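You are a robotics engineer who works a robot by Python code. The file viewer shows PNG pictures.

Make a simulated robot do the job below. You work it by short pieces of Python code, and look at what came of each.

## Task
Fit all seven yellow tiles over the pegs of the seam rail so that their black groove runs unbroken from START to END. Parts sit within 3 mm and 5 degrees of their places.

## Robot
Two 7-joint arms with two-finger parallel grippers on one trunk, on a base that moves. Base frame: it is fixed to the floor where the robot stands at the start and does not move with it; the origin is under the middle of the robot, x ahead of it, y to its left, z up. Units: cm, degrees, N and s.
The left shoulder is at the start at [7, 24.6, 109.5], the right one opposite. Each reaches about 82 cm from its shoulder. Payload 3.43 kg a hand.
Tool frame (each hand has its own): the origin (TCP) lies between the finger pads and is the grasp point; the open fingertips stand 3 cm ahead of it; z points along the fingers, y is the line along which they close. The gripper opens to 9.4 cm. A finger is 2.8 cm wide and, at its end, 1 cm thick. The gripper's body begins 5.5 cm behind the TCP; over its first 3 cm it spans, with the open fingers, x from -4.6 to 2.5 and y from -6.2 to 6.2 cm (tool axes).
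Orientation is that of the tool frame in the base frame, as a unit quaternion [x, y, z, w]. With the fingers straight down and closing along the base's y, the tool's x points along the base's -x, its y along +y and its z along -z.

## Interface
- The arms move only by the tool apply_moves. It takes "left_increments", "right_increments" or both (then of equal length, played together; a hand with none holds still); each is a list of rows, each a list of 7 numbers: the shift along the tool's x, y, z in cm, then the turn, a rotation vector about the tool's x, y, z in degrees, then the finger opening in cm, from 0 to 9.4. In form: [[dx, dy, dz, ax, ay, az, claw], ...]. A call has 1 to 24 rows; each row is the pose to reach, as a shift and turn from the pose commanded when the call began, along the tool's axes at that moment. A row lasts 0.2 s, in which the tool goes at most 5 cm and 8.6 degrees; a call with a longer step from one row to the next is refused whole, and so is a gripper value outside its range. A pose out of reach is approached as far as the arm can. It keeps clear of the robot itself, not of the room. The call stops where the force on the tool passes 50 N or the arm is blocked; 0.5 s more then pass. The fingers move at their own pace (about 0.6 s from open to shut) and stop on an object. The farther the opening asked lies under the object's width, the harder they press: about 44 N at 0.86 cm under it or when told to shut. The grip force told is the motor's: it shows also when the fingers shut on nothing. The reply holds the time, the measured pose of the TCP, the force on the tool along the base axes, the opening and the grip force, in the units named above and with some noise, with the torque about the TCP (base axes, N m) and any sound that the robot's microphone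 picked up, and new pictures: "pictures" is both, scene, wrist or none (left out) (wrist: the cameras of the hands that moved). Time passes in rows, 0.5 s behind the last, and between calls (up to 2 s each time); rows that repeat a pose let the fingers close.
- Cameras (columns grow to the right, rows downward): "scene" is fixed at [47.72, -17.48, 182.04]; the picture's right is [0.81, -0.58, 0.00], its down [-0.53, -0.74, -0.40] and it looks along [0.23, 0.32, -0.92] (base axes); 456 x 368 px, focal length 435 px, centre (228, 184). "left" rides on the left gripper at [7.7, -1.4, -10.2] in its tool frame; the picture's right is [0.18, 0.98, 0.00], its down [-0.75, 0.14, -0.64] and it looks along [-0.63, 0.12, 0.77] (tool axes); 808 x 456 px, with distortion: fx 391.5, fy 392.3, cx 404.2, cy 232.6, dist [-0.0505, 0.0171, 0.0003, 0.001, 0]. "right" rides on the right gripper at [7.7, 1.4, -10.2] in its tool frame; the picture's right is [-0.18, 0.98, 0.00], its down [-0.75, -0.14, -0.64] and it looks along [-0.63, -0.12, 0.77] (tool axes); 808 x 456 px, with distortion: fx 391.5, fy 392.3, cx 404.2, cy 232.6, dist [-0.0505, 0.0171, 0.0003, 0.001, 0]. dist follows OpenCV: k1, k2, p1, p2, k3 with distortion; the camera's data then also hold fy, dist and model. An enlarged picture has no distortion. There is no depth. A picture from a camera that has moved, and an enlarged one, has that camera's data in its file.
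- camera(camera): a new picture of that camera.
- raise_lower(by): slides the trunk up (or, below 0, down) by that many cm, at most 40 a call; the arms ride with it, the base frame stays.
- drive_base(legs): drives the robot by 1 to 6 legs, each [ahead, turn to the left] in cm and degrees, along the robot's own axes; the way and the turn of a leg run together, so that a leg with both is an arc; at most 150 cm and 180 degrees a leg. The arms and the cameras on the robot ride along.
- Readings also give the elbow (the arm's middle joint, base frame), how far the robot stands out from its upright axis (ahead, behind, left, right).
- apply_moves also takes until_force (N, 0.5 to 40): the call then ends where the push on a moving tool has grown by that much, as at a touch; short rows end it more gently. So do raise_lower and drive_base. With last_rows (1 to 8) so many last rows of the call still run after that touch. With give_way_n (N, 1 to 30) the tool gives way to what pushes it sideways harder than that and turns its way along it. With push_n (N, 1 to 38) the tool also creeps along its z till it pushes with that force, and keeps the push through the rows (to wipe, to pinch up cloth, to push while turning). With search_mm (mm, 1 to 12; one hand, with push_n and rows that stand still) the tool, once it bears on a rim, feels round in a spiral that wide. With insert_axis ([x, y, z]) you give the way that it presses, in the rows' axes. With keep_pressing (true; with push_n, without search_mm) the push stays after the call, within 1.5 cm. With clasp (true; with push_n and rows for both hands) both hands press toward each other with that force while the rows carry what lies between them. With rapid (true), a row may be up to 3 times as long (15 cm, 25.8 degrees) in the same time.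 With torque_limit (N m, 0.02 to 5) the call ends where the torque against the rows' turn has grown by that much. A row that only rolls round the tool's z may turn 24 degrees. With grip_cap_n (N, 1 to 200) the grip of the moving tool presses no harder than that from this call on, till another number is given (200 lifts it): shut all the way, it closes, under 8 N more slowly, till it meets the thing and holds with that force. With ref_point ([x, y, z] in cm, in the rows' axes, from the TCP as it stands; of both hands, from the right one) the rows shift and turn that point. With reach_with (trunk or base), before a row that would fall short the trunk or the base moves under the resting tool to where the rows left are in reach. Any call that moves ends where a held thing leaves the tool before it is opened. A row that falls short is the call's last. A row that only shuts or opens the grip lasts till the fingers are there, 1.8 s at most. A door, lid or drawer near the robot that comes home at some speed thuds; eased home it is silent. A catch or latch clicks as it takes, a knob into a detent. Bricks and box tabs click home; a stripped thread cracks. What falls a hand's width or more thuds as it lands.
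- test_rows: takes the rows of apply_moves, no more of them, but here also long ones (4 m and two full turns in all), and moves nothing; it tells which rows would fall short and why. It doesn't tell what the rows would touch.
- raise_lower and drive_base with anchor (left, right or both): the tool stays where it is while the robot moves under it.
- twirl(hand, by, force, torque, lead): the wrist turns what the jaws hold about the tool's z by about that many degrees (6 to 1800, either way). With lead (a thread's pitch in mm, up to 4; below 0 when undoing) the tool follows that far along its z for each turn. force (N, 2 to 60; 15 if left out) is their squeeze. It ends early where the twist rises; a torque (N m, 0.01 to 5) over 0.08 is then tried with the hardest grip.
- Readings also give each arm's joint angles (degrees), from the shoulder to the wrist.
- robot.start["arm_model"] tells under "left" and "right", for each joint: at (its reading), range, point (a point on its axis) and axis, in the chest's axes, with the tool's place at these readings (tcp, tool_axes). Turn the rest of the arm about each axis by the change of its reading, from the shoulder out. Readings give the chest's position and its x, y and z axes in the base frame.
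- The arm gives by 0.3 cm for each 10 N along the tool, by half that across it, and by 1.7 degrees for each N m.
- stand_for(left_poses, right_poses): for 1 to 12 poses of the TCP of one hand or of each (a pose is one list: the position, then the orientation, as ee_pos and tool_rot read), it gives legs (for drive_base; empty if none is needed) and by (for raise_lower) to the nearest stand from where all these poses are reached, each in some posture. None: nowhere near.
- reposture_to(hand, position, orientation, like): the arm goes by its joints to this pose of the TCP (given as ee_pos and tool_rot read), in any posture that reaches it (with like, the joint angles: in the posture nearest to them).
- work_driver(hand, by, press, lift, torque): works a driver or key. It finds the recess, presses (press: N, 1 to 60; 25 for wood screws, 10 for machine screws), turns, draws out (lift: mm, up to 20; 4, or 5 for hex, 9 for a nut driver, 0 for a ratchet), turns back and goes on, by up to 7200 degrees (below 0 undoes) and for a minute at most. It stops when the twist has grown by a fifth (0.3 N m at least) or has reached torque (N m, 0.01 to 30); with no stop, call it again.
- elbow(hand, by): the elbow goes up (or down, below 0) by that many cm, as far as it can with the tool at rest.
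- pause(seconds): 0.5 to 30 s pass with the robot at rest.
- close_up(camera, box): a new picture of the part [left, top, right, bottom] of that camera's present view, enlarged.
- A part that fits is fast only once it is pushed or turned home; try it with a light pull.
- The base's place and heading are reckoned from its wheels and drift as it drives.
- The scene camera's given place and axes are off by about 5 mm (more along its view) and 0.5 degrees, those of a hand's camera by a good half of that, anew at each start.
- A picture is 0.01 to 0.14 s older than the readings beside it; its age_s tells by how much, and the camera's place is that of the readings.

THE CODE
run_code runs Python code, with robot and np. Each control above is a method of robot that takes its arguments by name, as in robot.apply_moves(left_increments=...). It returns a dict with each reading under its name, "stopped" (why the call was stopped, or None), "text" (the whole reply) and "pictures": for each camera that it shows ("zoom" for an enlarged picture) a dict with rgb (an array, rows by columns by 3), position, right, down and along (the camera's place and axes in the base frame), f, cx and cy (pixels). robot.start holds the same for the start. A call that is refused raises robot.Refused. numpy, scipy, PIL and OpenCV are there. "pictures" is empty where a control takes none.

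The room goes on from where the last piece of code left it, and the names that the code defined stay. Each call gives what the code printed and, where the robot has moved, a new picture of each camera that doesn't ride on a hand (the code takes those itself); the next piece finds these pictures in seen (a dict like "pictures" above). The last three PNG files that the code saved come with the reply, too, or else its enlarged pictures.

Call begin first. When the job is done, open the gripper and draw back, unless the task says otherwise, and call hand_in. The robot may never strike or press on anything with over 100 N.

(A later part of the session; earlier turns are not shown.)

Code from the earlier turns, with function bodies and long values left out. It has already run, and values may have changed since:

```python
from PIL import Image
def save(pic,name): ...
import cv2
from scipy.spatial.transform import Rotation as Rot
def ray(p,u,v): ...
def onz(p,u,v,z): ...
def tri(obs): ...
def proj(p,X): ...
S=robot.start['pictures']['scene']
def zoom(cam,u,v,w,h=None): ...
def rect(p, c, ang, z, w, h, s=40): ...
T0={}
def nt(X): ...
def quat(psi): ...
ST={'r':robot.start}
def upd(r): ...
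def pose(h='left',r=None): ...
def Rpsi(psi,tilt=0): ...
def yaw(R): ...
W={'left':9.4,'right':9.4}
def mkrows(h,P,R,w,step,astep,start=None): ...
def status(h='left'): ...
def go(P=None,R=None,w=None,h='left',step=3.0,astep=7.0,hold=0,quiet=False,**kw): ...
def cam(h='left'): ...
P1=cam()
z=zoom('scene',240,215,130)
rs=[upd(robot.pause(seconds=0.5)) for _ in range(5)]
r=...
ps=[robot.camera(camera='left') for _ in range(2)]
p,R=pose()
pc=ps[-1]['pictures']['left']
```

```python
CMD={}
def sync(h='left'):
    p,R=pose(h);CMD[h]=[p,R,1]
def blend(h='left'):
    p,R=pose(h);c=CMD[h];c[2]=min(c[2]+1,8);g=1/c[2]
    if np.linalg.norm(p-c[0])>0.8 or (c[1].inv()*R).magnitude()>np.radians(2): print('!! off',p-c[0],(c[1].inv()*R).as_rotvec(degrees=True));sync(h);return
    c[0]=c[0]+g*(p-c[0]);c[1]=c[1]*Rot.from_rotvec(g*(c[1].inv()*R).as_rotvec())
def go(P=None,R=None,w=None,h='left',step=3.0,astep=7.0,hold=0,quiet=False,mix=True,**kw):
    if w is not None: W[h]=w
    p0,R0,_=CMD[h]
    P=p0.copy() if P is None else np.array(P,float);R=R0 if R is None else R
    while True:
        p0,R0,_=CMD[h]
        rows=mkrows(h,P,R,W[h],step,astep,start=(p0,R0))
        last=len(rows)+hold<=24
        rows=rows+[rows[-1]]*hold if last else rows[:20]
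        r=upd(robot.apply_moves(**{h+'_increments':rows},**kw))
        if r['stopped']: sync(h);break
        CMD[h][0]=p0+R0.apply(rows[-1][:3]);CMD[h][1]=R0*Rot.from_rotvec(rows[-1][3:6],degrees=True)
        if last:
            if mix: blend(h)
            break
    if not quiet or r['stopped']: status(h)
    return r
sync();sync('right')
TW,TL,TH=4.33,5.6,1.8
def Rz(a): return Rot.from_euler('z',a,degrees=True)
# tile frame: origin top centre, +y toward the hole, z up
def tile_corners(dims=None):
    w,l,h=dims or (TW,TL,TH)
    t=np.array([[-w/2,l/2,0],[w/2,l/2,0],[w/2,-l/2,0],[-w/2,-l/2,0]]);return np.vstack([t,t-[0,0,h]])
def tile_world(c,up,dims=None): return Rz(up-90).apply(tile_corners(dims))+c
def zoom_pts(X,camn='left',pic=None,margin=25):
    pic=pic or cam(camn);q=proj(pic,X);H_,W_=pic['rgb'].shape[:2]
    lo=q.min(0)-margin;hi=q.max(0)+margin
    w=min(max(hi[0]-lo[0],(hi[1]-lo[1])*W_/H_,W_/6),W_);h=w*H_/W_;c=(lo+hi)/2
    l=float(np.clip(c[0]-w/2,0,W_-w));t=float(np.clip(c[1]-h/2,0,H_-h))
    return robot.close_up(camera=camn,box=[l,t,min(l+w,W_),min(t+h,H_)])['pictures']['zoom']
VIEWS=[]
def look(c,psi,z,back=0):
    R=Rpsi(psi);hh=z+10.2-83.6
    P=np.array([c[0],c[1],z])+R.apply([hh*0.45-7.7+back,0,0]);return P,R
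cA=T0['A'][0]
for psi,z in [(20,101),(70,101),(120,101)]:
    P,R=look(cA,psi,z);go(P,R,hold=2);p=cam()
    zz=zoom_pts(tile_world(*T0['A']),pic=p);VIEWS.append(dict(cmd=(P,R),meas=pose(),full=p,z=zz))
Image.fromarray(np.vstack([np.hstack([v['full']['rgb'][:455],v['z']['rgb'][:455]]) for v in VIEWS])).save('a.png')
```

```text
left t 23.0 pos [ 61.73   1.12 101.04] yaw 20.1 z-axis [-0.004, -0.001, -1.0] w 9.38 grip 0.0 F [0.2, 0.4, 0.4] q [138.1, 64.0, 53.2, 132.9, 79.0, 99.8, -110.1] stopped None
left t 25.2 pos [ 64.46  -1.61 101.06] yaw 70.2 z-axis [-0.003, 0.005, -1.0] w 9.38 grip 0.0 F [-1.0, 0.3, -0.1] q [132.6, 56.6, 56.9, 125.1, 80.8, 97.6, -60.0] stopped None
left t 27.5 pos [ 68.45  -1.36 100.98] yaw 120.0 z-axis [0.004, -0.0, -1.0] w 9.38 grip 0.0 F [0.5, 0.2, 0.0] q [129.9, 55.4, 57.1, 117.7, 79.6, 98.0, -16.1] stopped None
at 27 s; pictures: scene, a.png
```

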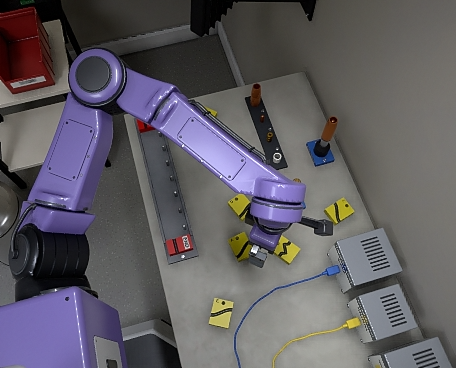

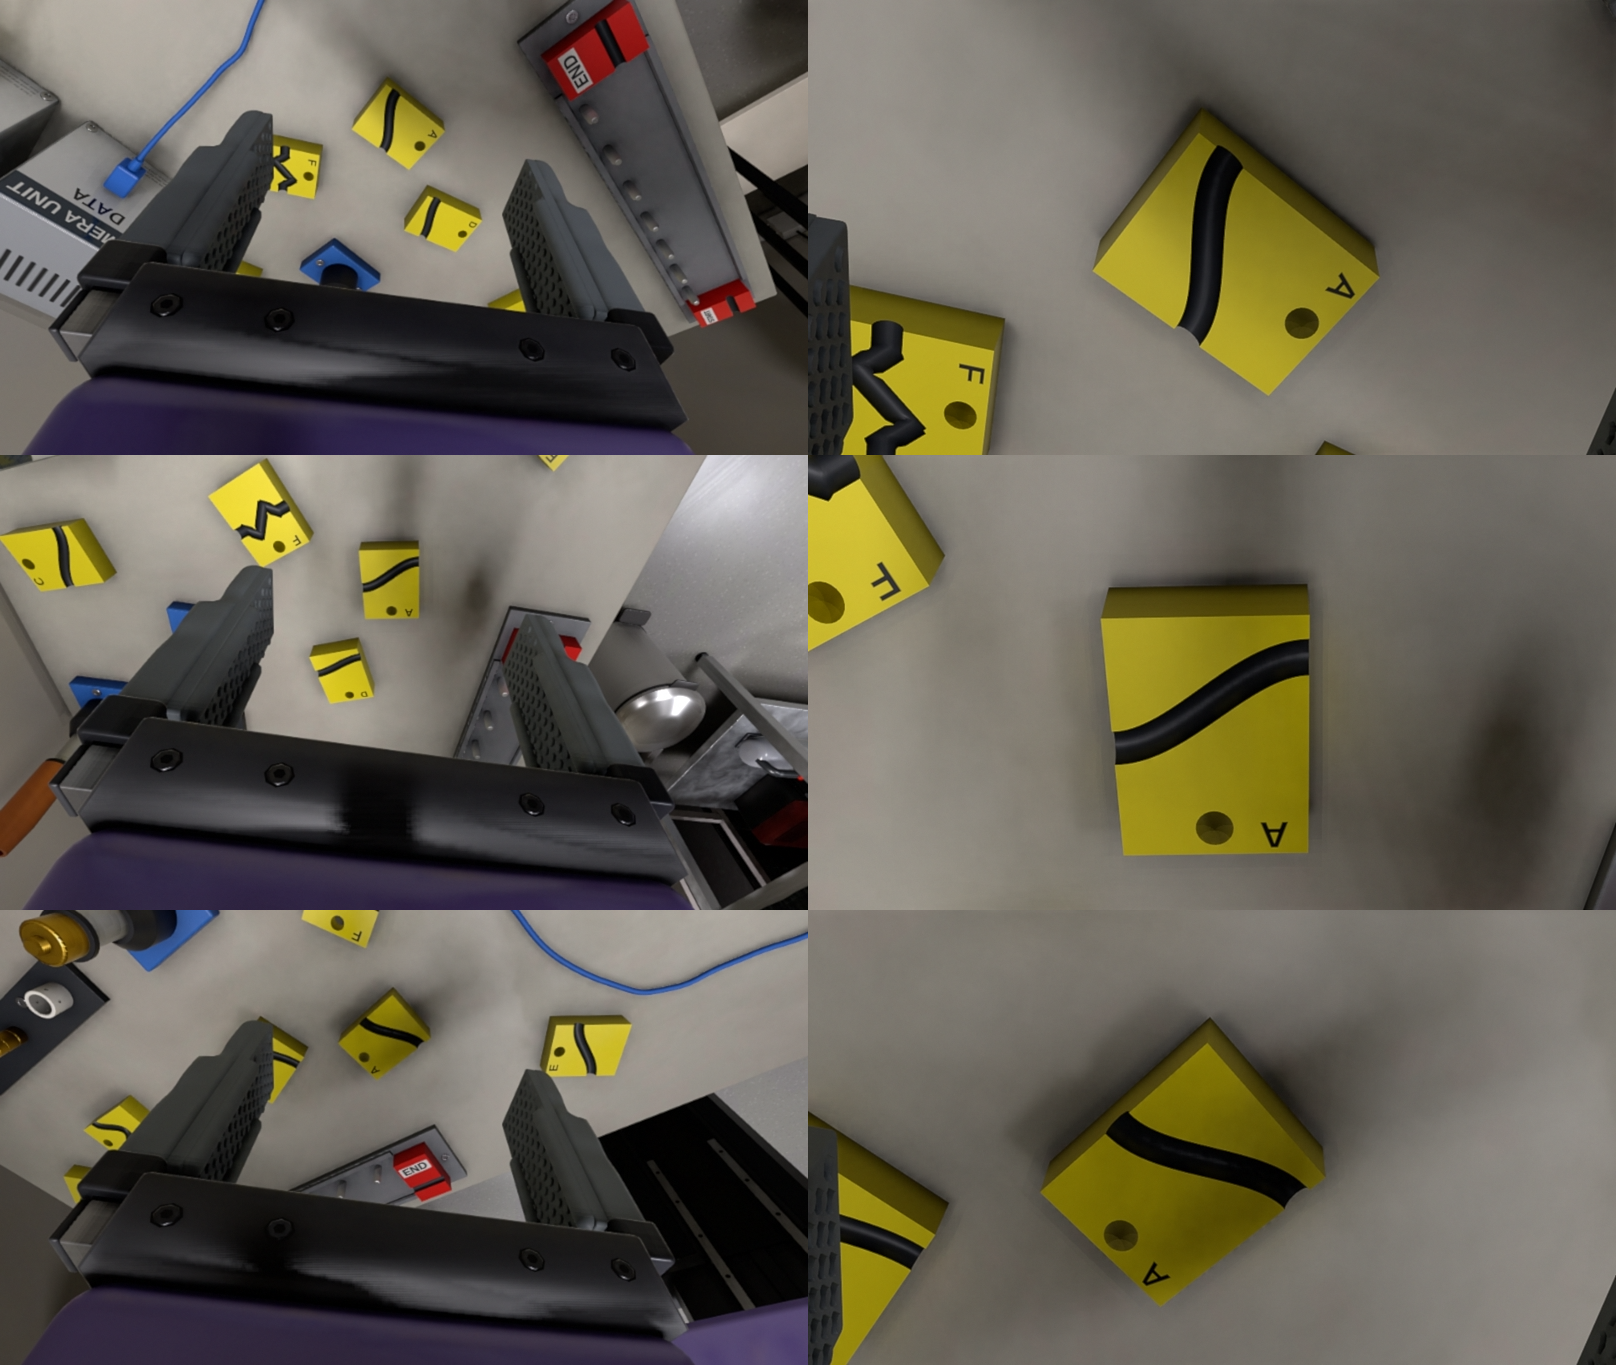

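```python
for psi,z,b in [(170,101,0),(220,101,0),(265,101,0),(200,112,0),(200,112,-9),(150,95,0),(100,95,-2),(60,110,0)]:
    P,R=look(cA,psi,z,b);go(P,R,hold=2,quiet=True);p=cam()
    zz=zoom_pts(tile_world(*T0['A']),pic=p);VIEWS.append(dict(cmd=(P,R),meas=pose(),full=p,z=zz))
status()
from scipy.optimize import least_squares
from scipy.ndimage import map_coordinates,gaussian_filter
def ymask(rgb):
    a=cv2.GaussianBlur(rgb,(0,0),1.0).astype(float);mx=a.max(2)
    return ((np.minimum(a[...,0],a[...,1])-a[...,2])/(mx+10)>0.33)&(a[...,1]>0.78*a[...,0])
def coarse(p,c,up):
    m=ymask(p['rgb']).astype(np.uint8)
    m2=cv2.morphologyEx(m,cv2.MORPH_OPEN,np.ones((3,3),np.uint8))
    n,lab,st,ce=cv2.connectedComponentsWithStats(m2)
    q=proj(p,tile_world(c,up));hull=np.zeros_like(m);cv2.fillConvexPoly(hull,cv2.convexHull(q.astype(np.int32)),1)
    keep=[i for i in range(1,n) if (hull[lab==i].mean()>0.4 and st[i,4]>30)]
    ys,xs=np.nonzero(np.isin(lab,keep));pts=cv2.convexHull(np.stack([xs,ys],1))[:,0].astype(float)
    th=np.linspace(0,2*np.pi,48,endpoint=False);D=np.stack([np.cos(th),np.sin(th)])
    s=(pts@D).max(0)
    f=lambda x:(proj(p,tile_world(c+[x[0],x[1],x[3]],up+x[2]))@D).max(0)-s
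    r=least_squares(f,[0,0,0,0],loss='soft_l1');x=r.x
    return c+[x[0],x[1],x[3]],up+x[2],np.sqrt(np.mean(r.fun**2))
TE=[(0,1),(1,2),(2,3),(3,0),(4,5),(5,6),(6,7),(7,4),(0,4),(1,5),(2,6),(3,7)]
def vis_edges(V,o):
    ctr=V.mean(0);sv=[]
    for i in range(4):
        j=(i+1)%4;m=(V[i]+V[j]+V[i+4]+V[j+4])/4;nn=(m-ctr)/np.linalg.norm(m-ctr);d=(o-m)/np.linalg.norm(o-m);sv.append(nn@d)
    E=[i for i in range(4) if sv[i]>0.12 or sv[i]<0]+[4+i for i in range(4) if sv[i]>0.12]
    E+=[8+i for i in range(4) if max(sv[i],sv[i-1])>0.12 and min(sv[i],sv[i-1])<0]
    return E
def find_edge(img,a,b,n,win,lo=0.06,hi=0.94,thr=2.0):
    d=b-a;L=np.linalg.norm(d);d=d/L;nr=np.array([-d[1],d[0]]);out=[]
    s=np.arange(-win-1,win+1.01,0.25)
    for t in np.linspace(lo,hi,n):
        c=a+d*L*t;pts=c+s[:,None,None]*nr+np.arange(-2,3)[None,:,None]*d
        if pts[...,0].min()<1 or pts[...,1].min()<1 or pts[...,0].max()>img.shape[1]-2 or pts[...,1].max()>img.shape[0]-2: continue
        v=np.stack([map_coordinates(img[...,k],[pts[...,1],pts[...,0]],order=1).mean(1) for k in range(3)],1)
        g=np.linalg.norm(v[8:]-v[:-8],axis=1)/2;ss=s[4:-4];i=g.argmax()
        if i<3 or i>len(g)-4 or g[i]<thr: continue
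        j0,j1=max(0,i-6),min(len(g),i+7);wt=np.clip(g[j0:j1]-0.6*g[i],0,None)
        out.append(c+nr*(wt@ss[j0:j1])/wt.sum())
    return np.array(out).reshape(-1,2)
def smooth(p): return cv2.GaussianBlur(p['rgb'].astype(np.float32),(0,0),0.8)
def line_res(q0,q1,pts):
    d=q1-q0;d=d/np.linalg.norm(d);return (pts-q0)@np.array([-d[1],d[0]])
def box_obs(p,V,win,img=None,edges=None):
    img=smooth(p) if img is None else img;q=proj(p,V)
    return [(e,find_edge(img,q[TE[e][0]],q[TE[e][1]],24 if e<8 else 6,win,*((0.06,0.94) if e<8 else (0.2,0.8)))) for e in (edges or vis_edges(V,np.array(p['position'])))]
def box_res(p,V,obs):
    q=proj(p,V);return np.concatenate([line_res(q[TE[e][0]],q[TE[e][1]],pts) for e,pts in obs])
def fit_tile(p,c,up,do_coarse=True):
    c=np.array(c,float)
    if do_coarse: c,up,e=coarse(p,c,up)
    img=smooth(p)
    for win in (7,4):
        obs=box_obs(p,tile_world(c,up),win,img)
        r=least_squares(lambda x:box_res(p,tile_world(c+x[:3],up+x[3]),obs),np.zeros(4),loss='cauchy',f_scale=0.7)
        c=c+r.x[:3];up+=r.x[3]
    return c,up,obs,np.median(abs(r.fun))
def draw_box(p,V,obs=(),im=None,col=(255,0,0)):
    im=p['rgb'].copy() if im is None else im;q=proj(p,V)
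    for e in vis_edges(V,np.array(p['position'])):
        a,b=TE[e];cv2.line(im,tuple((q[a]*16).astype(int)),tuple((q[b]*16).astype(int)),col,1,cv2.LINE_AA,4)
    for e,pts in obs:
        for x in pts: cv2.circle(im,tuple(np.round(x).astype(int)),1,(0,0,255),-1)
    return im
ims=[]
for v in VIEWS:
    c,up,obs,e=fit_tile(v['z'],*T0['A']);v['obs']=obs;v['fit']=(c,up);print(c,'%.2f %.2f'%(up,e))
    ims.append(cv2.resize(draw_box(v['z'],tile_world(c,up),obs),(538,303)))
ims.append(ims[0]*0)
Image.fromarray(np.vstack([np.hstack(ims[i:i+3]) for i in (0,3,6,9)])).save('a.png')
```

```text
left t 44.0 pos [ 61.61  -4.71 110.19] yaw 59.8 z-axis [0.005, 0.003, -1.0] w 9.38 grip 0.0 F [0.0, 0.1, 0.7] q [139.6, 49.5, 65.7, 120.5, 89.3, 107.5, -71.3] stopped None
[66.31  3.49 83.5 ] 81.67 0.26
[66.37  3.55 83.51] 81.69 0.10
[66.29  3.69 83.51] 81.45 0.19
[66.24  3.77 83.6 ] 81.47 0.21
[66.12  3.76 83.57] 81.80 0.29
[66.13  3.57 83.5 ] 81.58 0.14
[66.16  3.7  83.4 ] 81.49 0.19
[65.68  3.41 81.53] 81.53 0.05
[66.34  3.9  83.28] 81.22 0.16
[66.54  3.72 83.44] 81.22 0.06
[66.34  3.65 83.47] 81.50 0.09
at 44 s; pictures: scene, a.png
```

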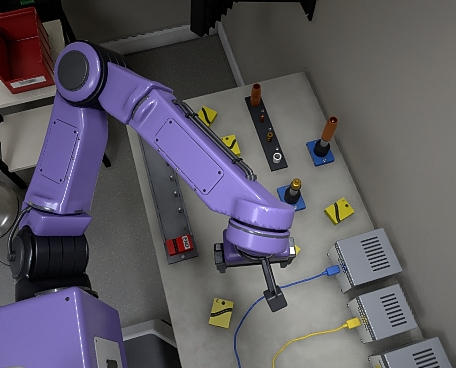

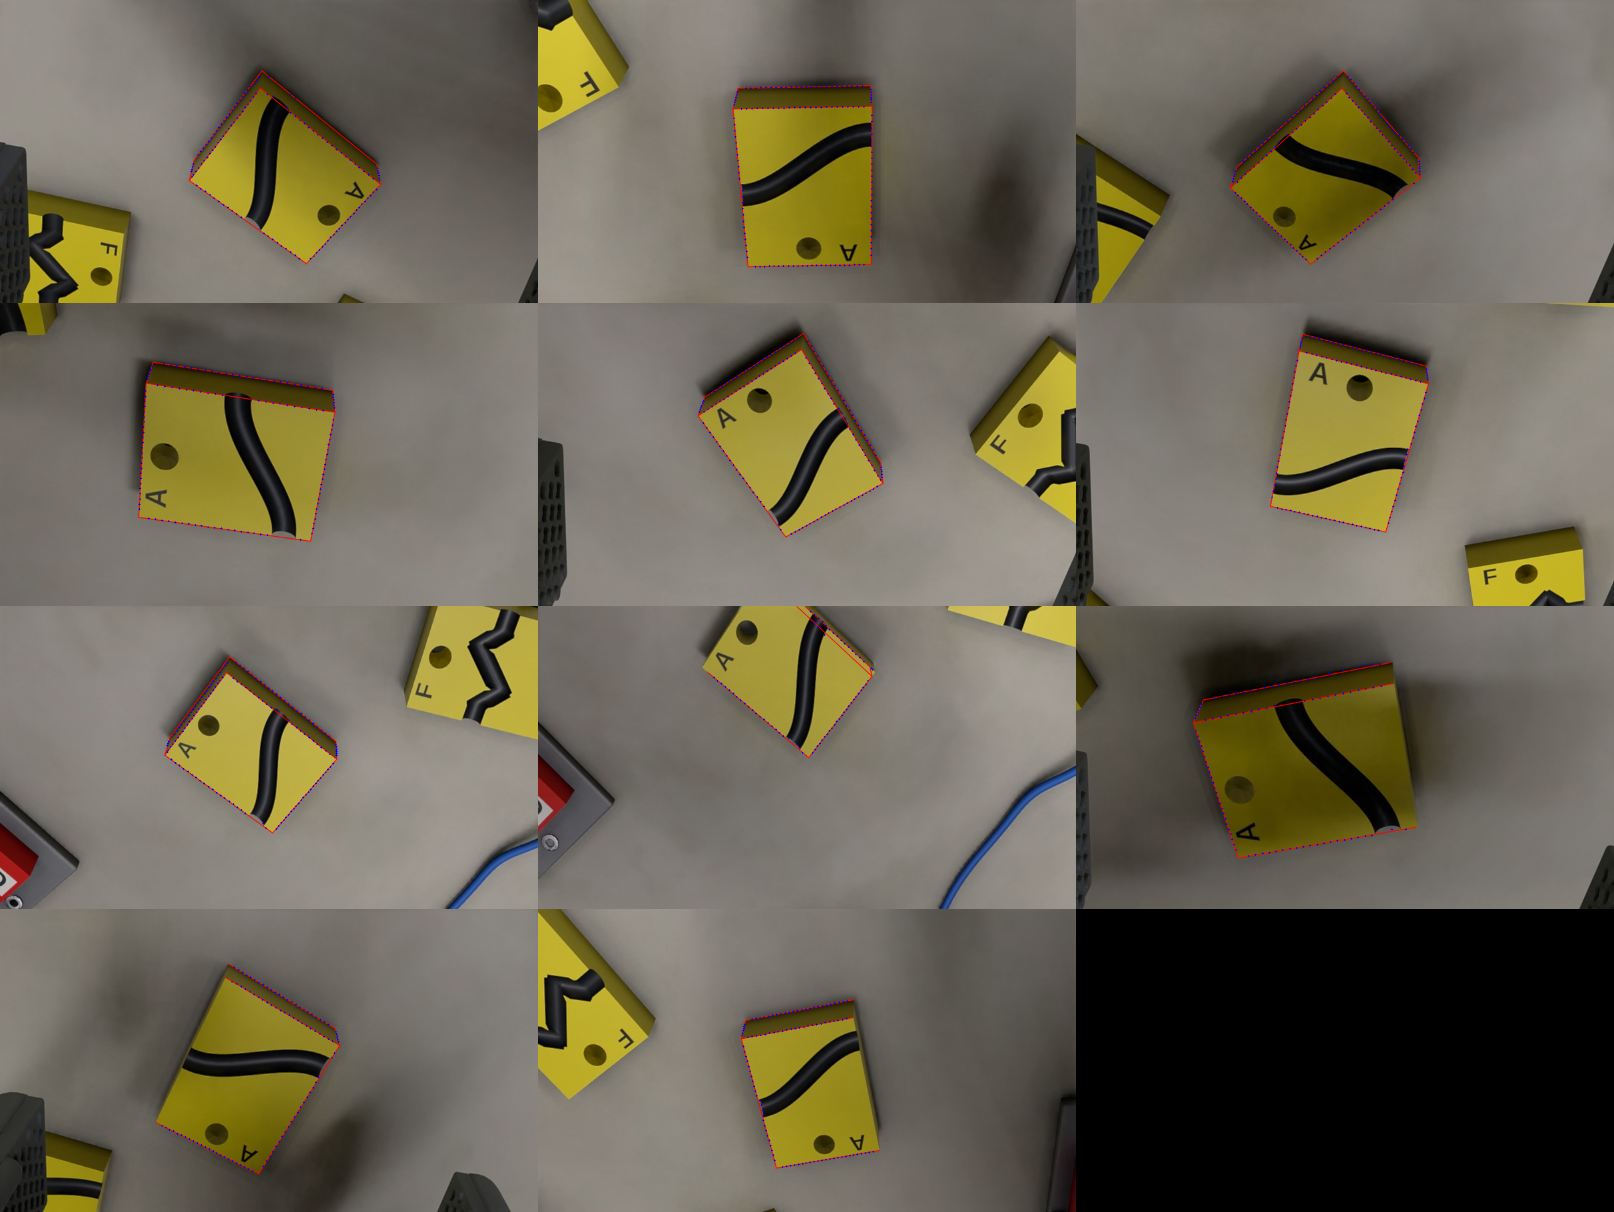

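```python
def camR(p): return Rot.from_matrix(np.stack([p['right'],p['down'],p['along']],1))
rel=[];rr_=[]
for v in VIEWS:
    p=v['z'];pm,Rm=v['meas'];rel.append(Rm.inv().apply(p['position']-pm));rr_.append(Rm.inv()*camR(p))
    print(rel[-1],(rr_[0].inv()*rr_[-1]).as_rotvec(degrees=True),'meas-cmd',pm-v['cmd'][0],(Rm*v['cmd'][1].inv()).as_rotvec(degrees=True))
MT0=np.mean(rel,0);MR0=Rot.concatenate(rr_).mean()
def with_pose(p,pos,Rc):
    q=dict(p);M=Rc.as_matrix();q.update(position=np.array(pos),right=M[:,0],down=M[:,1],along=M[:,2]);return q
def tool_from_cam(p):
    R=camR(p)*MR0.inv();return np.array(p['position'])-R.apply(MT0),R
GV=[v for i,v in enumerate(VIEWS) if i!=7]
def ba(freeL):
    def f(x):
        mt=MT0+x[:3];mr=Rot.from_rotvec(x[3:6],degrees=True)*MR0;c=np.array([66.3,3.6,83.5])+x[6:9];up=81.5+x[9]
        dims=(TW+x[10],TL+(x[11] if freeL else 0),TH+x[12]);V=tile_world(c,up,dims);out=[x[:3]/0.3,x[3:6]/0.3,x[11:12]]
        for i,v in enumerate(GV):
            d=x[13+6*i:19+6*i];P,R=tool_from_cam(v['z']);P=(P+v['meas'][0])/2+d[:3];R=Rot.from_rotvec(d[3:],degrees=True)*Rot.concatenate([R,v['meas'][1]]).mean()
            e=box_res(with_pose(v['z'],P+R.apply(mt),R*mr),V,v['obs'])/0.5
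            out+=[np.sign(e)*np.sqrt(np.log1p(e*e)),d[:3]/0.08,d[3:]/0.15]
        return np.concatenate(out)
    r=least_squares(f,np.zeros(13+6*len(GV)));sd=np.sqrt(np.diag(np.linalg.inv(r.jac.T@r.jac)))
    print(np.round(r.x[:13],3).tolist());print(np.round(sd[:13],3).tolist());print(r.x[13:].reshape(-1,6).std(0));return r.x
x1=ba(True);x2=ba(False);print(MT0)
```

```text
[  7.64  -1.36 -10.06] [0. 0. 0.] meas-cmd [ 0.08 -0.01  0.04] [-0.04  0.23  0.15]
[  7.67  -1.48 -10.15] [-0.01 -0.15 -0.02] meas-cmd [-0.01  0.09  0.06] [0.28 0.2  0.21]
[  7.68  -1.47 -10.2 ] [-0.1  -0.12 -0.02] meas-cmd [ 0.   -0.01 -0.02] [-0.02 -0.26 -0.  ]
[  7.79  -1.39 -10.29] [-0.01 -0.15 -0.09] meas-cmd [-0.06  0.16 -0.04] [-0.11  0.01 -0.21]
[  7.9   -1.51 -10.16] [-0.03 -0.   -0.15] meas-cmd [0.04 0.01 0.07] [ 0.15 -0.07 -0.01]
[  7.75  -1.23 -10.25] [ 0.14 -0.04 -0.14] meas-cmd [-0.05 -0.   -0.05] [ 0.16 -0.01 -0.11]
[  7.77  -1.46 -10.08] [ 0.03 -0.04 -0.22] meas-cmd [-0.02  0.06 -0.02] [ 0.07  0.25 -0.19]
[  7.82  -1.4  -10.14] [-0.06 -0.13 -0.31] meas-cmd [ 0.02  0.03 -0.08] [ 0.27 -0.19 -0.19]
[  7.67  -1.63 -10.01] [ 0.   -0.13 -0.19] meas-cmd [-0.12 -0.07  0.06] [-0.06 -0.22 -0.38]
[  7.75  -1.55 -10.1 ] [-0.05 -0.27 -0.25] meas-cmd [ 0.04  0.04 -0.02] [-0.07 -0.09 -0.18]
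[  7.69  -1.49 -10.06] [-0.01 -0.08 -0.23] meas-cmd [-0.09  0.15  0.19] [ 0.17 -0.3  -0.16]
[0.106, 0.378, -0.009, 0.412, -0.169, -0.041, -0.105, 0.005, 0.025, 0.158, -0.002, 0.004, -0.016]
[0.067, 0.069, 0.3, 0.069, 0.065, 0.268, 0.03, 0.029, 0.325, 0.273, 0.019, 0.025, 0.009]
[0.03 0.04 0.06 0.06 0.07 0.16]
[0.097, 0.379, -0.008, 0.412, -0.169, -0.041, -0.106, 0.005, 0.044, 0.159, -0.005, 0.0, -0.017]
[0.036, 0.069, 0.3, 0.069, 0.065, 0.268, 0.03, 0.029, 0.301, 0.273, 0.002, 1.0, 0.005]
[0.03 0.04 0.06 0.07 0.07 0.16]
[  7.74  -1.45 -10.14]
at 44 s; pictures: none, as the robot has not moved
```

```python
TW=4.326;TH=1.79
MT=MT0+x2[:3];MR=Rot.from_rotvec(x2[3:6],degrees=True)*MR0
def fix(p):
    P,R=tool_from_cam(p);return with_pose(p,P+R.apply(MT),R*MR)
def intool(p): return with_pose(p,MT,MR)
def test(P,R,h='left'):
    p0,R0,_=CMD[h];rows=mkrows(h,P,R,W[h],20,40,start=(p0,R0));return robot.test_rows(**{h+'_increments':rows})['text']
cC=T0['C'][0]+[0.1,0.8,0]
go([70,-3,105],Rpsi(-2,-12))
print(test([cC[0]-0.6,cC[1],85.4],Rpsi(-2,-12)))
go([cC[0]-6,cC[1],101],Rpsi(-2,-12),hold=2)
p=fix(cam());P2=p;save(p,'a.png')
```

```text
left t 46.6 pos [ 69.91  -3.07 105.02] yaw 358.0 z-axis [0.207, -0.006, -0.978] w 9.38 grip 0.1 F [-0.2, 0.0, -0.5] q [137.5, 51.6, 55.9, 118.9, 76.7, 94.9, -132.4] stopped None
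every row is in reach
left t 48.5 pos [ 84.86  -3.23 100.93] yaw 358.1 z-axis [0.207, -0.004, -0.978] w 9.38 grip 0.0 F [-0.2, 0.2, 0.5] q [122.4, 40.2, 54.3, 86.4, 80.2, 86.1, -149.1] stopped None
at 49 s; pictures: scene, a.png
```

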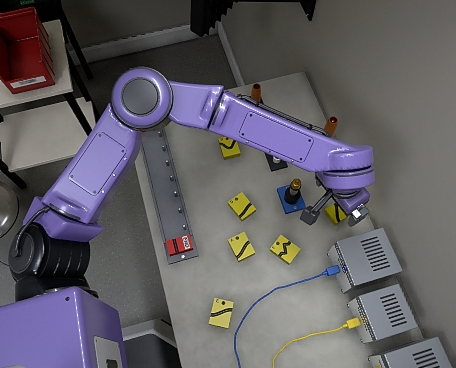

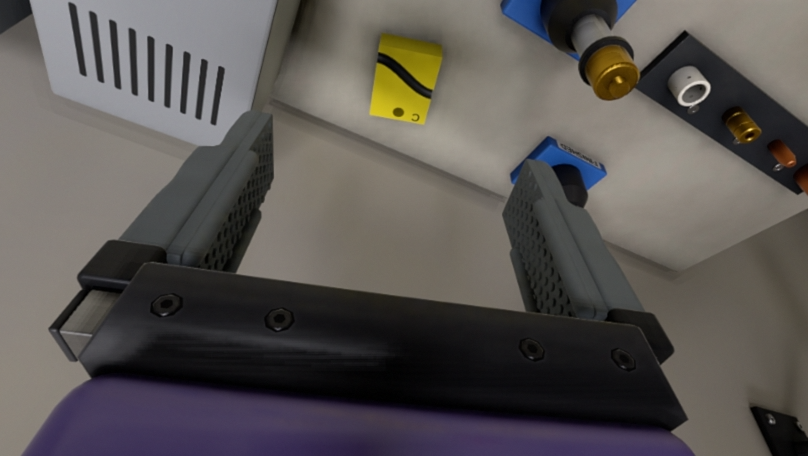

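```python
def locate(c,up,show='a.png'):
    p=fix(cam());z=fix(zoom_pts(tile_world(c,up),pic=p))
    c,up,obs,e=fit_tile(z,c,up);print('tile',c,'up %.2f err %.2f'%(up,e))
    if show: Image.fromarray(draw_box(z,tile_world(c,up),obs)).save(show)
    return c,up
cC,uC=locate(cC,-2)
print(nt(cC))
P1f=fix(P1)
for n,(a,b) in dict(torch1=((465,249),(616,81)),unitBL=((311,283),(233,154))).items():
    X,e=tri([(P1f,*a),(P2,*b)]);print(n,X,nt(X),e)
for uv in [(272,100),(500,197),(678,272)]: print(nt(onz(P2,*uv,81.7)))
for z in (88,90): print([nt(onz(P2,*uv,z)) for uv in [(277,0),(250,110),(52,92)]])
print([nt(onz(P2,*uv,81.7)) for uv in [(300,0),(272,95)]])
```

```text
tile [90.73 -2.82 83.6 ] up -2.29 err 0.07
[86.52 27.48 83.6 ]
torch1 [83.26  6.39 92.41] [76.41 33.68 92.41] [0.01, 0.01]
unitBL [ 91.36 -12.25  91.3 ] [90.24 18.8  91.3 ] [0.68, 0.68]
[93.75 19.06 81.7 ]
[93.57 42.11 81.7 ]
[92.99 70.03 81.7 ]
[array([82.76, 18.38, 88.  ]), array([90.25, 18.44, 88.  ]), array([95.17,  6.55, 88.  ])]
[array([81.76, 18.65, 90.  ]), array([88.55, 18.7 , 90.  ]), array([93.  ,  7.93, 90.  ])]
[array([85.18, 18.92, 81.7 ]), array([93.28, 18.95, 81.7 ])]
at 49 s; pictures: a.png
```

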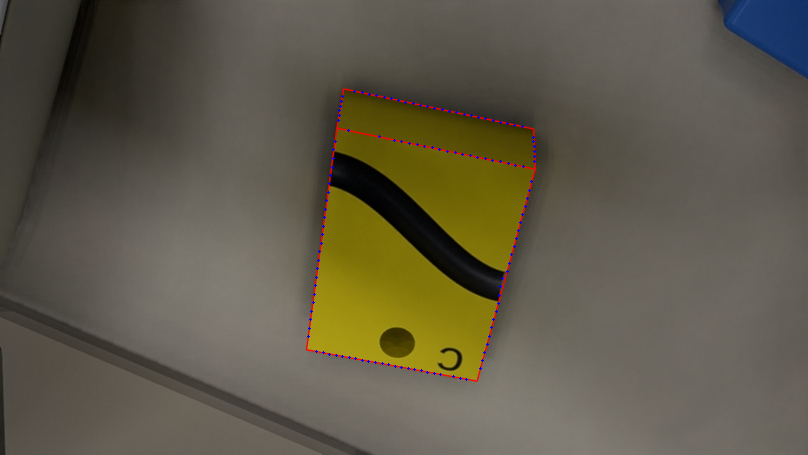

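```python
R=Rpsi(uC,-12);za=R.apply([0,0,1])
PG=np.array([cC[0],cC[1],83.05])-2.45*za;print(PG)
go(PG-8*za,R,w=6.6,step=2)
go(PG-2.5*za,R,step=1,until_force=6)
p=fix(cam());save(p,'b.png')
cC,uC=locate(cC,uC)
```

```text
[90.22 -2.8  85.45]
left t 50.1 pos [88.72 -2.74 93.35] yaw 357.9 z-axis [0.205, -0.004, -0.979] w 6.63 grip 0.1 F [-0.6, -0.3, -0.3] q [111.2, 36.9, 54.3, 76.5, 80.9, 77.4, -150.0] stopped None
left t 52.8 pos [89.63 -2.81 87.73] yaw 357.9 z-axis [0.207, -0.004, -0.978] w 6.63 grip 0.0 F [-0.9, 0.9, 0.3] q [104.1, 34.9, 54.4, 71.9, 80.9, 71.5, -148.6] stopped None
Traceback (most recent call last):
  File "code16", line 7, in <module>
    cC,uC=locate(cC,uC)
          ~~~~~~^^^^^^^
  File "code15", line 4, in locate
    c,up,obs,e=fit_tile(z,c,up);print('tile',c,'up %.2f err %.2f'%(up,e))
               ~~~~~~~~^^^^^^^^
  File "code12", line 53, in fit_tile
    if do_coarse: c,up,e=coarse(p,c,up)
                         ~~~~~~^^^^^^^^
  File "code12", line 17, in coarse
    ys,xs=np.nonzero(np.isin(lab,keep));pts=cv2.convexHull(np.stack([xs,ys],1))[:,0].astype(float)
                                            ~~~~~~~~~~~~~~~~~~~~~~~~~~~~~~~~~~~^^^^^
TypeError: 'NoneType' object is not subscriptable
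at 53 s; pictures: scene, b.png
```

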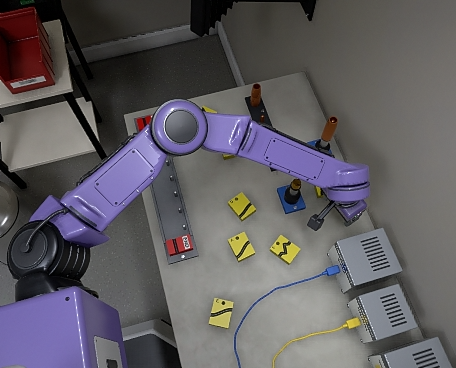

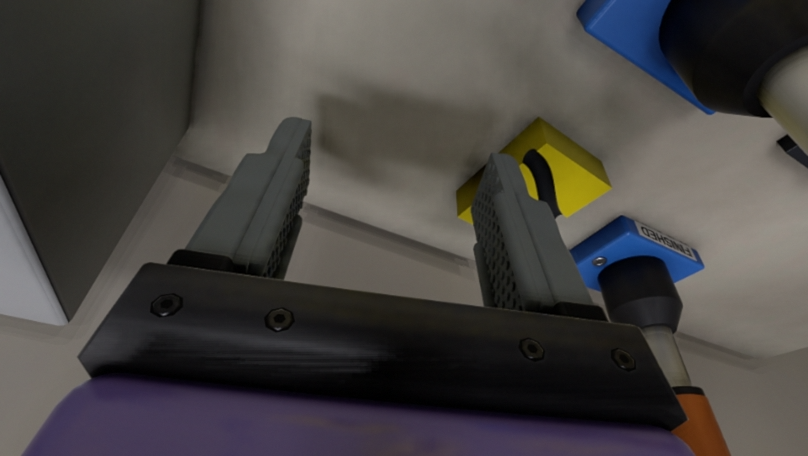

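```python
Pmoved=p
print(ST['r']['text'])
go(PG-8*za,R,step=1.5)
go([cC[0]-7,cC[1],101],R,w=9.4,hold=2)
p=fix(cam());save(p,'a.png');P3=p
```

```text
t: 52.8
left_ee_pos: [89.63, -2.81, 87.73]
left_tool_rot: [0.018, 0.994, 0.0, 0.104]
left_contact_force: [-0.9, 0.9, 0.3]
left_wrist_torque: [0.0, -0.02, -0.02]
left_width: 6.63
left_finger_force: 0.0
left_joint angles: [104.1, 34.9, 54.4, 71.9, 80.9, 71.5, -148.6]
left_elbow: [62.79, 19.25, 117.73]
right_ee_pos: [41.41, -40.19, 120.04]
right_tool_rot: [0.173, 0.985, 0.003, 0.003]
right_contact_force: [0.0, 0.5, -0.5]
right_wrist_torque: [0.01, 0.0, -0.03]
right_width: 9.39
right_finger_force: 0.1
right_joint angles: [169.7, 62.2, 54.0, 122.6, 88.9, 131.9, -172.4]
right_elbow: [14.4, -57.37, 128.1]
left joints allow a turn about the tool's z of: [20.0, -330.0]
trunk travel left (down, up): [-71.3, 12.7]
robot x, y, heading: [19.67, -6.83, -19.4]
stands out: [67.9, 27.2, 47.1, 56.7]
chest position: [19.96, -7.1, 113.35]
chest axes: [[0.9426, -0.334, -0.0002], [0.334, 0.9426, 0.0], [0.0002, 0.0, 1.0]]
left t 54.2 pos [88.61 -2.76 93.41] yaw 357.6 z-axis [0.209, -0.006, -0.978] w 6.63 grip 0.1 F [0.6, 0.5, 0.4] q [111.4, 37.3, 54.1, 77.2, 80.8, 77.0, -150.0] stopped None
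left t 55.7 pos [ 83.82  -2.75 100.96] yaw 357.6 z-axis [0.209, -0.006, -0.978] w 9.35 grip 0.1 F [0.2, 0.5, 0.0] q [123.9, 41.9, 53.6, 89.7, 79.8, 85.8, -147.9] stopped None
at 56 s; pictures: scene, a.png
```

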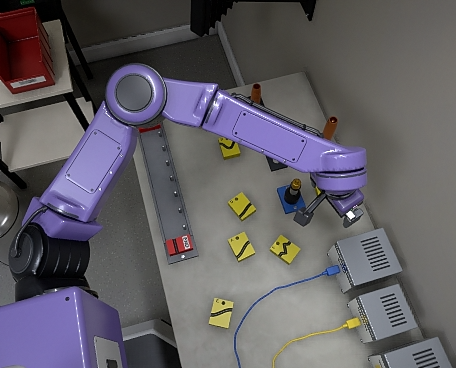

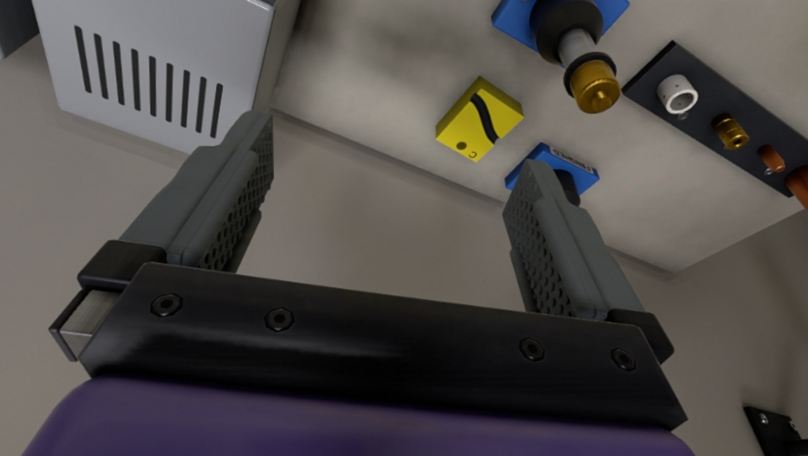

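```python
c0=onz(P3,479,125,83.6);h0=onz(P3,461,146,83.6);u0=np.degrees(np.arctan2(*(h0-c0)[[1,0]]));print(c0,u0)
cC,uC=locate(c0,u0);print(nt(cC))
print('torch2 base',onz(P3,565,175,83.5),'torch2 top',tri([(S,333,120),(fix(VIEWS[1]['full']),0,380)]))
for z in (94,96,98): print(onz(S,333,120,z))
print('base2',[onz(P3,*uv,82.7) for uv in [(543,146),(600,178),(506,182)]],onz(S,320,152,82.7),onz(S,291,199,82.7))
print('base1',[onz(P3,*uv,82.7) for uv in [(492,22),(566,66),(630,0)]])
```

```text
[92.17  3.84 83.6 ] -20.855534414495644
tile [92.47  3.88 83.63] up -24.87 err 0.07
[85.93 34.37 83.63]
torch2 base [96.04 12.84 83.5 ] torch2 top (array([98.02, 12.04, 96.65]), [0.44, 0.44])
[99.84 12.59 94.  ]
[98.65 11.9  96.  ]
[97.47 11.22 98.  ]
base2 [array([93.92, 10.03, 82.7 ]), array([96.47, 16.64, 82.7 ]), array([98.56,  8.38, 82.7 ])] [97.45 11.14 82.7 ] [83.18  5.37 82.7 ]
base1 [array([84.76,  2.65, 82.7 ]), array([86.82,  8.73, 82.7 ]), array([82.02, 10.68, 82.7 ])]
at 56 s; pictures: a.png
```

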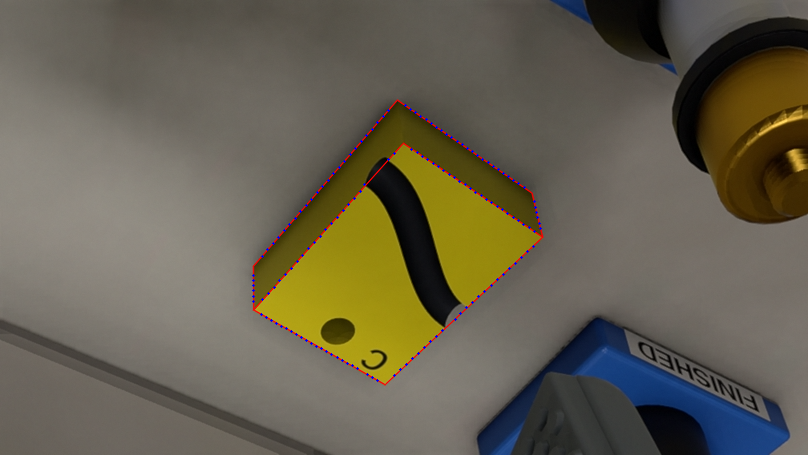

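```python
R=Rpsi(uC+90)
go([86,-1,104],Rpsi(20),w=7.6)
go([cC[0]-2,cC[1]-2,103],R)
print(test([cC[0],cC[1],85.5],R))
go([cC[0],cC[1],100],R,step=1.5)
go([cC[0],cC[1],93],R,step=1,until_force=5,hold=1)
save(cam(),'b.png')
cC,uC=locate(cC,uC)
save(zoom('scene',320,170,130),'c.png')
```

```text
left t 57.1 pos [ 86.01  -1.06 104.11] yaw 20.0 z-axis [0.003, -0.006, -1.0] w 7.59 grip 0.0 F [1.0, -0.4, 0.0] q [122.3, 36.2, 53.3, 71.3, 88.3, 101.1, -146.6] stopped None
left t 59.0 pos [ 90.47   1.95 102.99] yaw 65.2 z-axis [-0.006, -0.002, -1.0] w 7.59 grip 0.0 F [0.0, 0.2, -0.6] q [116.9, 32.6, 52.2, 56.4, 89.0, 103.3, -112.7] stopped None
every row is in reach
left t 60.2 pos [92.34  3.9  99.84] yaw 65.1 z-axis [-0.005, -0.003, -1.0] w 7.59 grip 0.1 F [0.1, 0.4, -1.1] q [112.2, 32.4, 52.2, 50.8, 89.6, 100.7, -116.2] stopped None
left t 63.5 pos [92.5   3.89 93.04] yaw 65.1 z-axis [-0.005, -0.003, -1.0] w 7.59 grip 0.1 F [0.2, -0.7, 0.0] q [105.1, 33.5, 53.8, 52.1, 90.3, 92.2, -111.5] stopped None
tile [92.56  3.83 83.66] up -24.86 err 0.16
at 63 s; pictures: scene, b.png, a.png, c.png
```

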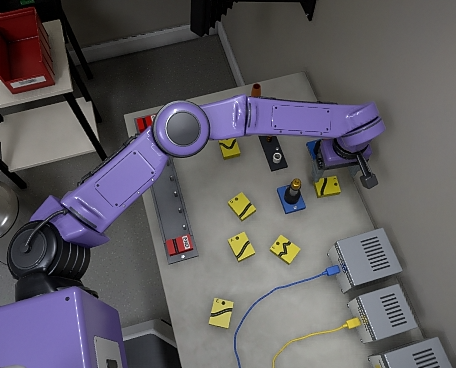

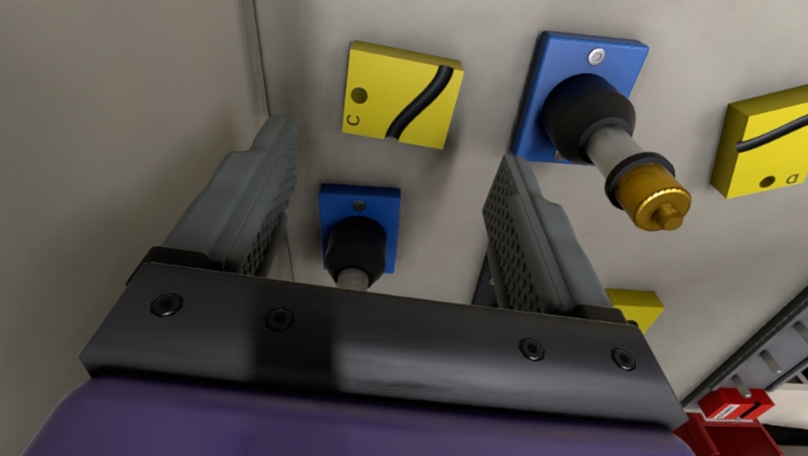

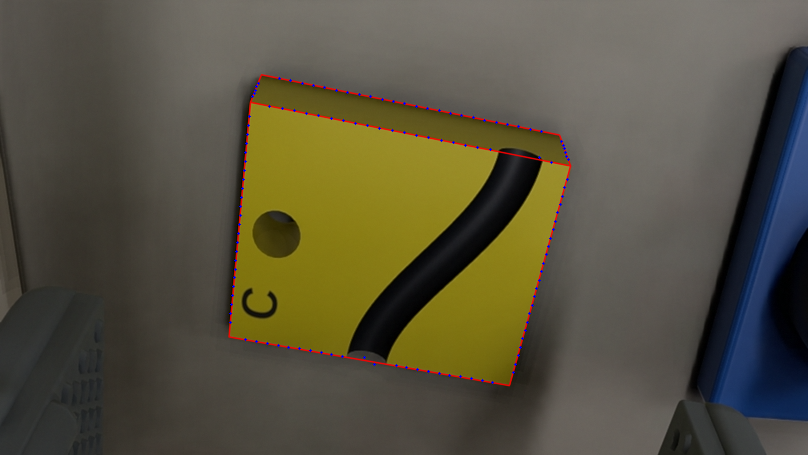

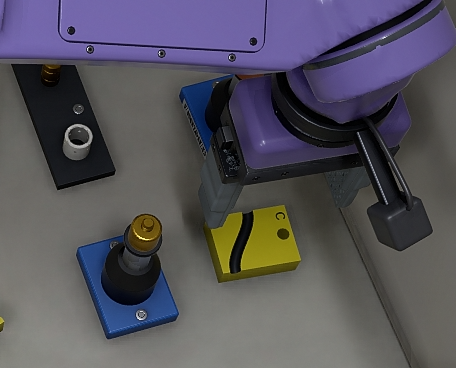

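```python
print(ST['r']['stands out'])
R=Rpsi(uC+90)
go([cC[0],cC[1],88],R,step=1,until_force=5,hold=1)
print(ST['r']['stands out'])
cC,uC=locate(cC,uC)
if not ST['r']['stopped'] and np.linalg.norm(cC[:2]-CMD['left'][0][:2])<0.4:
    go([cC[0],cC[1],cC[2]+2.0],R,step=0.5,until_force=5,hold=1)
save(cam(),'b.png')
```

```text
[70.2, 27.2, 46.1, 56.7]
left t 66.0 pos [92.63  3.93 88.06] yaw 65.1 z-axis [0.002, 0.001, -1.0] w 7.59 grip 0.0 F [-0.1, 0.8, 0.2] q [99.2, 32.8, 54.8, 50.3, 90.9, 86.3, -109.4] stopped None
[70.3, 27.2, 45.7, 56.7]
tile [92.31  3.87 83.48] up -24.82 err 0.13
left t 67.6 pos [92.4   3.93 85.56] yaw 65.1 z-axis [0.002, 0.001, -1.0] w 7.59 grip 0.0 F [-0.2, -0.1, 1.3] q [96.4, 32.4, 55.4, 49.7, 91.2, 83.6, -108.2] stopped None
at 68 s; pictures: scene, a.png, b.png
```

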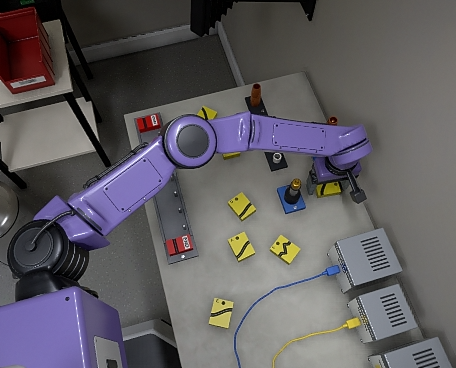

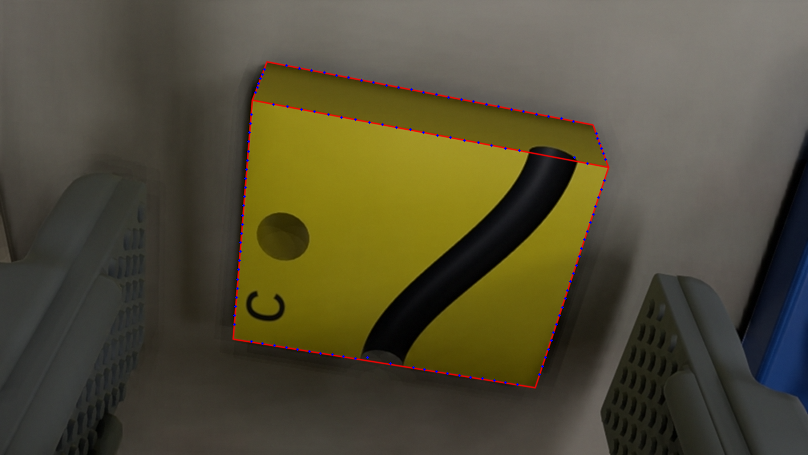

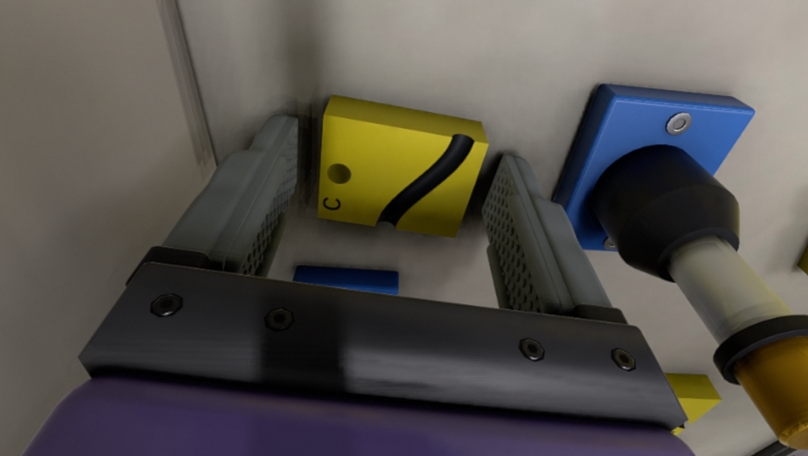

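```python
def fit6(p,Tt,Rt,wins=(14,7,4),edges=None,prior=None):
    # full pose of a tile in the frame of picture p
    img=smooth(p);K=tile_corners()
    for win in wins:
        obs=box_obs(p,Rt.apply(K)+Tt,win,img,edges)
        def f(x):
            return box_res(p,(Rot.from_rotvec(x[3:],degrees=True)*Rt).apply(K)+Tt+x[:3],obs)
        r=least_squares(f,np.zeros(6),loss='cauchy',f_scale=0.7)
        Tt=Tt+r.x[:3];Rt=Rot.from_rotvec(r.x[3:],degrees=True)*Rt
    return Tt,Rt,obs,np.median(abs(r.fun))
RH0=Rot.from_matrix(np.array([[1,0,0],[0,-1,0],[0,0,-1]]))  # tile in tool: hole toward tool -y
def inhand(T=None,Rt=None,show='a.png',wins=(25,12,6,4)):
    T=np.array([0,0,2.0]) if T is None else T;Rt=RH0 if Rt is None else Rt
    z=intool(robot.close_up(camera='left',box=[220,60,580,263])['pictures']['zoom'])
    # coarse in a z-up copy of the tool frame
    zu=with_pose(z,RH0.apply(MT),RH0*MR)
    c,up,e=coarse(zu,RH0.apply(T),90)
    T,Rt,obs,e=fit6(z,RH0.apply(c),RH0*Rz(up-90),wins=(8,4))
    print('in hand',np.round(T,3).tolist(),'rot',(Rt*RH0.inv()).as_rotvec(degrees=True),'err %.2f'%e)
    if show:
        im=z['rgb'].copy();q=proj(z,Rt.apply(tile_corners())+T)
        for e_,pts in obs:
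            a,b=TE[e_];cv2.line(im,tuple((q[a]*16).astype(int)),tuple((q[b]*16).astype(int)),(255,0,0),1,cv2.LINE_AA,4)
            for x in pts: cv2.circle(im,tuple(np.round(x).astype(int)),1,(0,0,255),-1)
        Image.fromarray(im).save(show)
    return T,Rt
inhand(show=None)
go(w=5.9,hold=2)
go(w=4.0,hold=5,grip_cap_n=25)
inhand()
P=CMD['left'][0]
go(P+[0,0,2],step=0.7)
inhand(show='b.png')
```

```text
in hand [0.072, 0.002, 1.992] rot [-0.04  0.24 -0.02] err 0.14
left t 68.6 pos [92.41  3.93 85.53] yaw 65.1 z-axis [0.002, 0.001, -1.0] w 5.88 grip 0.2 F [-0.4, 0.2, -1.4] q [96.3, 32.4, 55.4, 49.6, 91.3, 83.5, -108.2] stopped None
left t 70.2 pos [92.41  3.92 85.53] yaw 65.1 z-axis [0.002, 0.001, -1.0] w 5.56 grip 23.2 F [0.3, -0.7, -0.3] q [96.3, 32.3, 55.4, 49.5, 91.3, 83.6, -108.3] stopped None
in hand [0.029, -0.008, 1.901] rot [0.07 0.21 0.01] err 0.12
left t 71.3 pos [92.32  4.   87.44] yaw 65.1 z-axis [0.002, 0.001, -1.0] w 5.56 grip 23.1 F [0.0, 0.3, -0.1] q [98.8, 33.0, 55.0, 51.0, 90.8, 85.5, -108.6] stopped None
in hand [0.03, -0.009, 1.901] rot [0.09 0.31 0.05] err 0.07
at 71 s; pictures: scene, a.png, b.png
```

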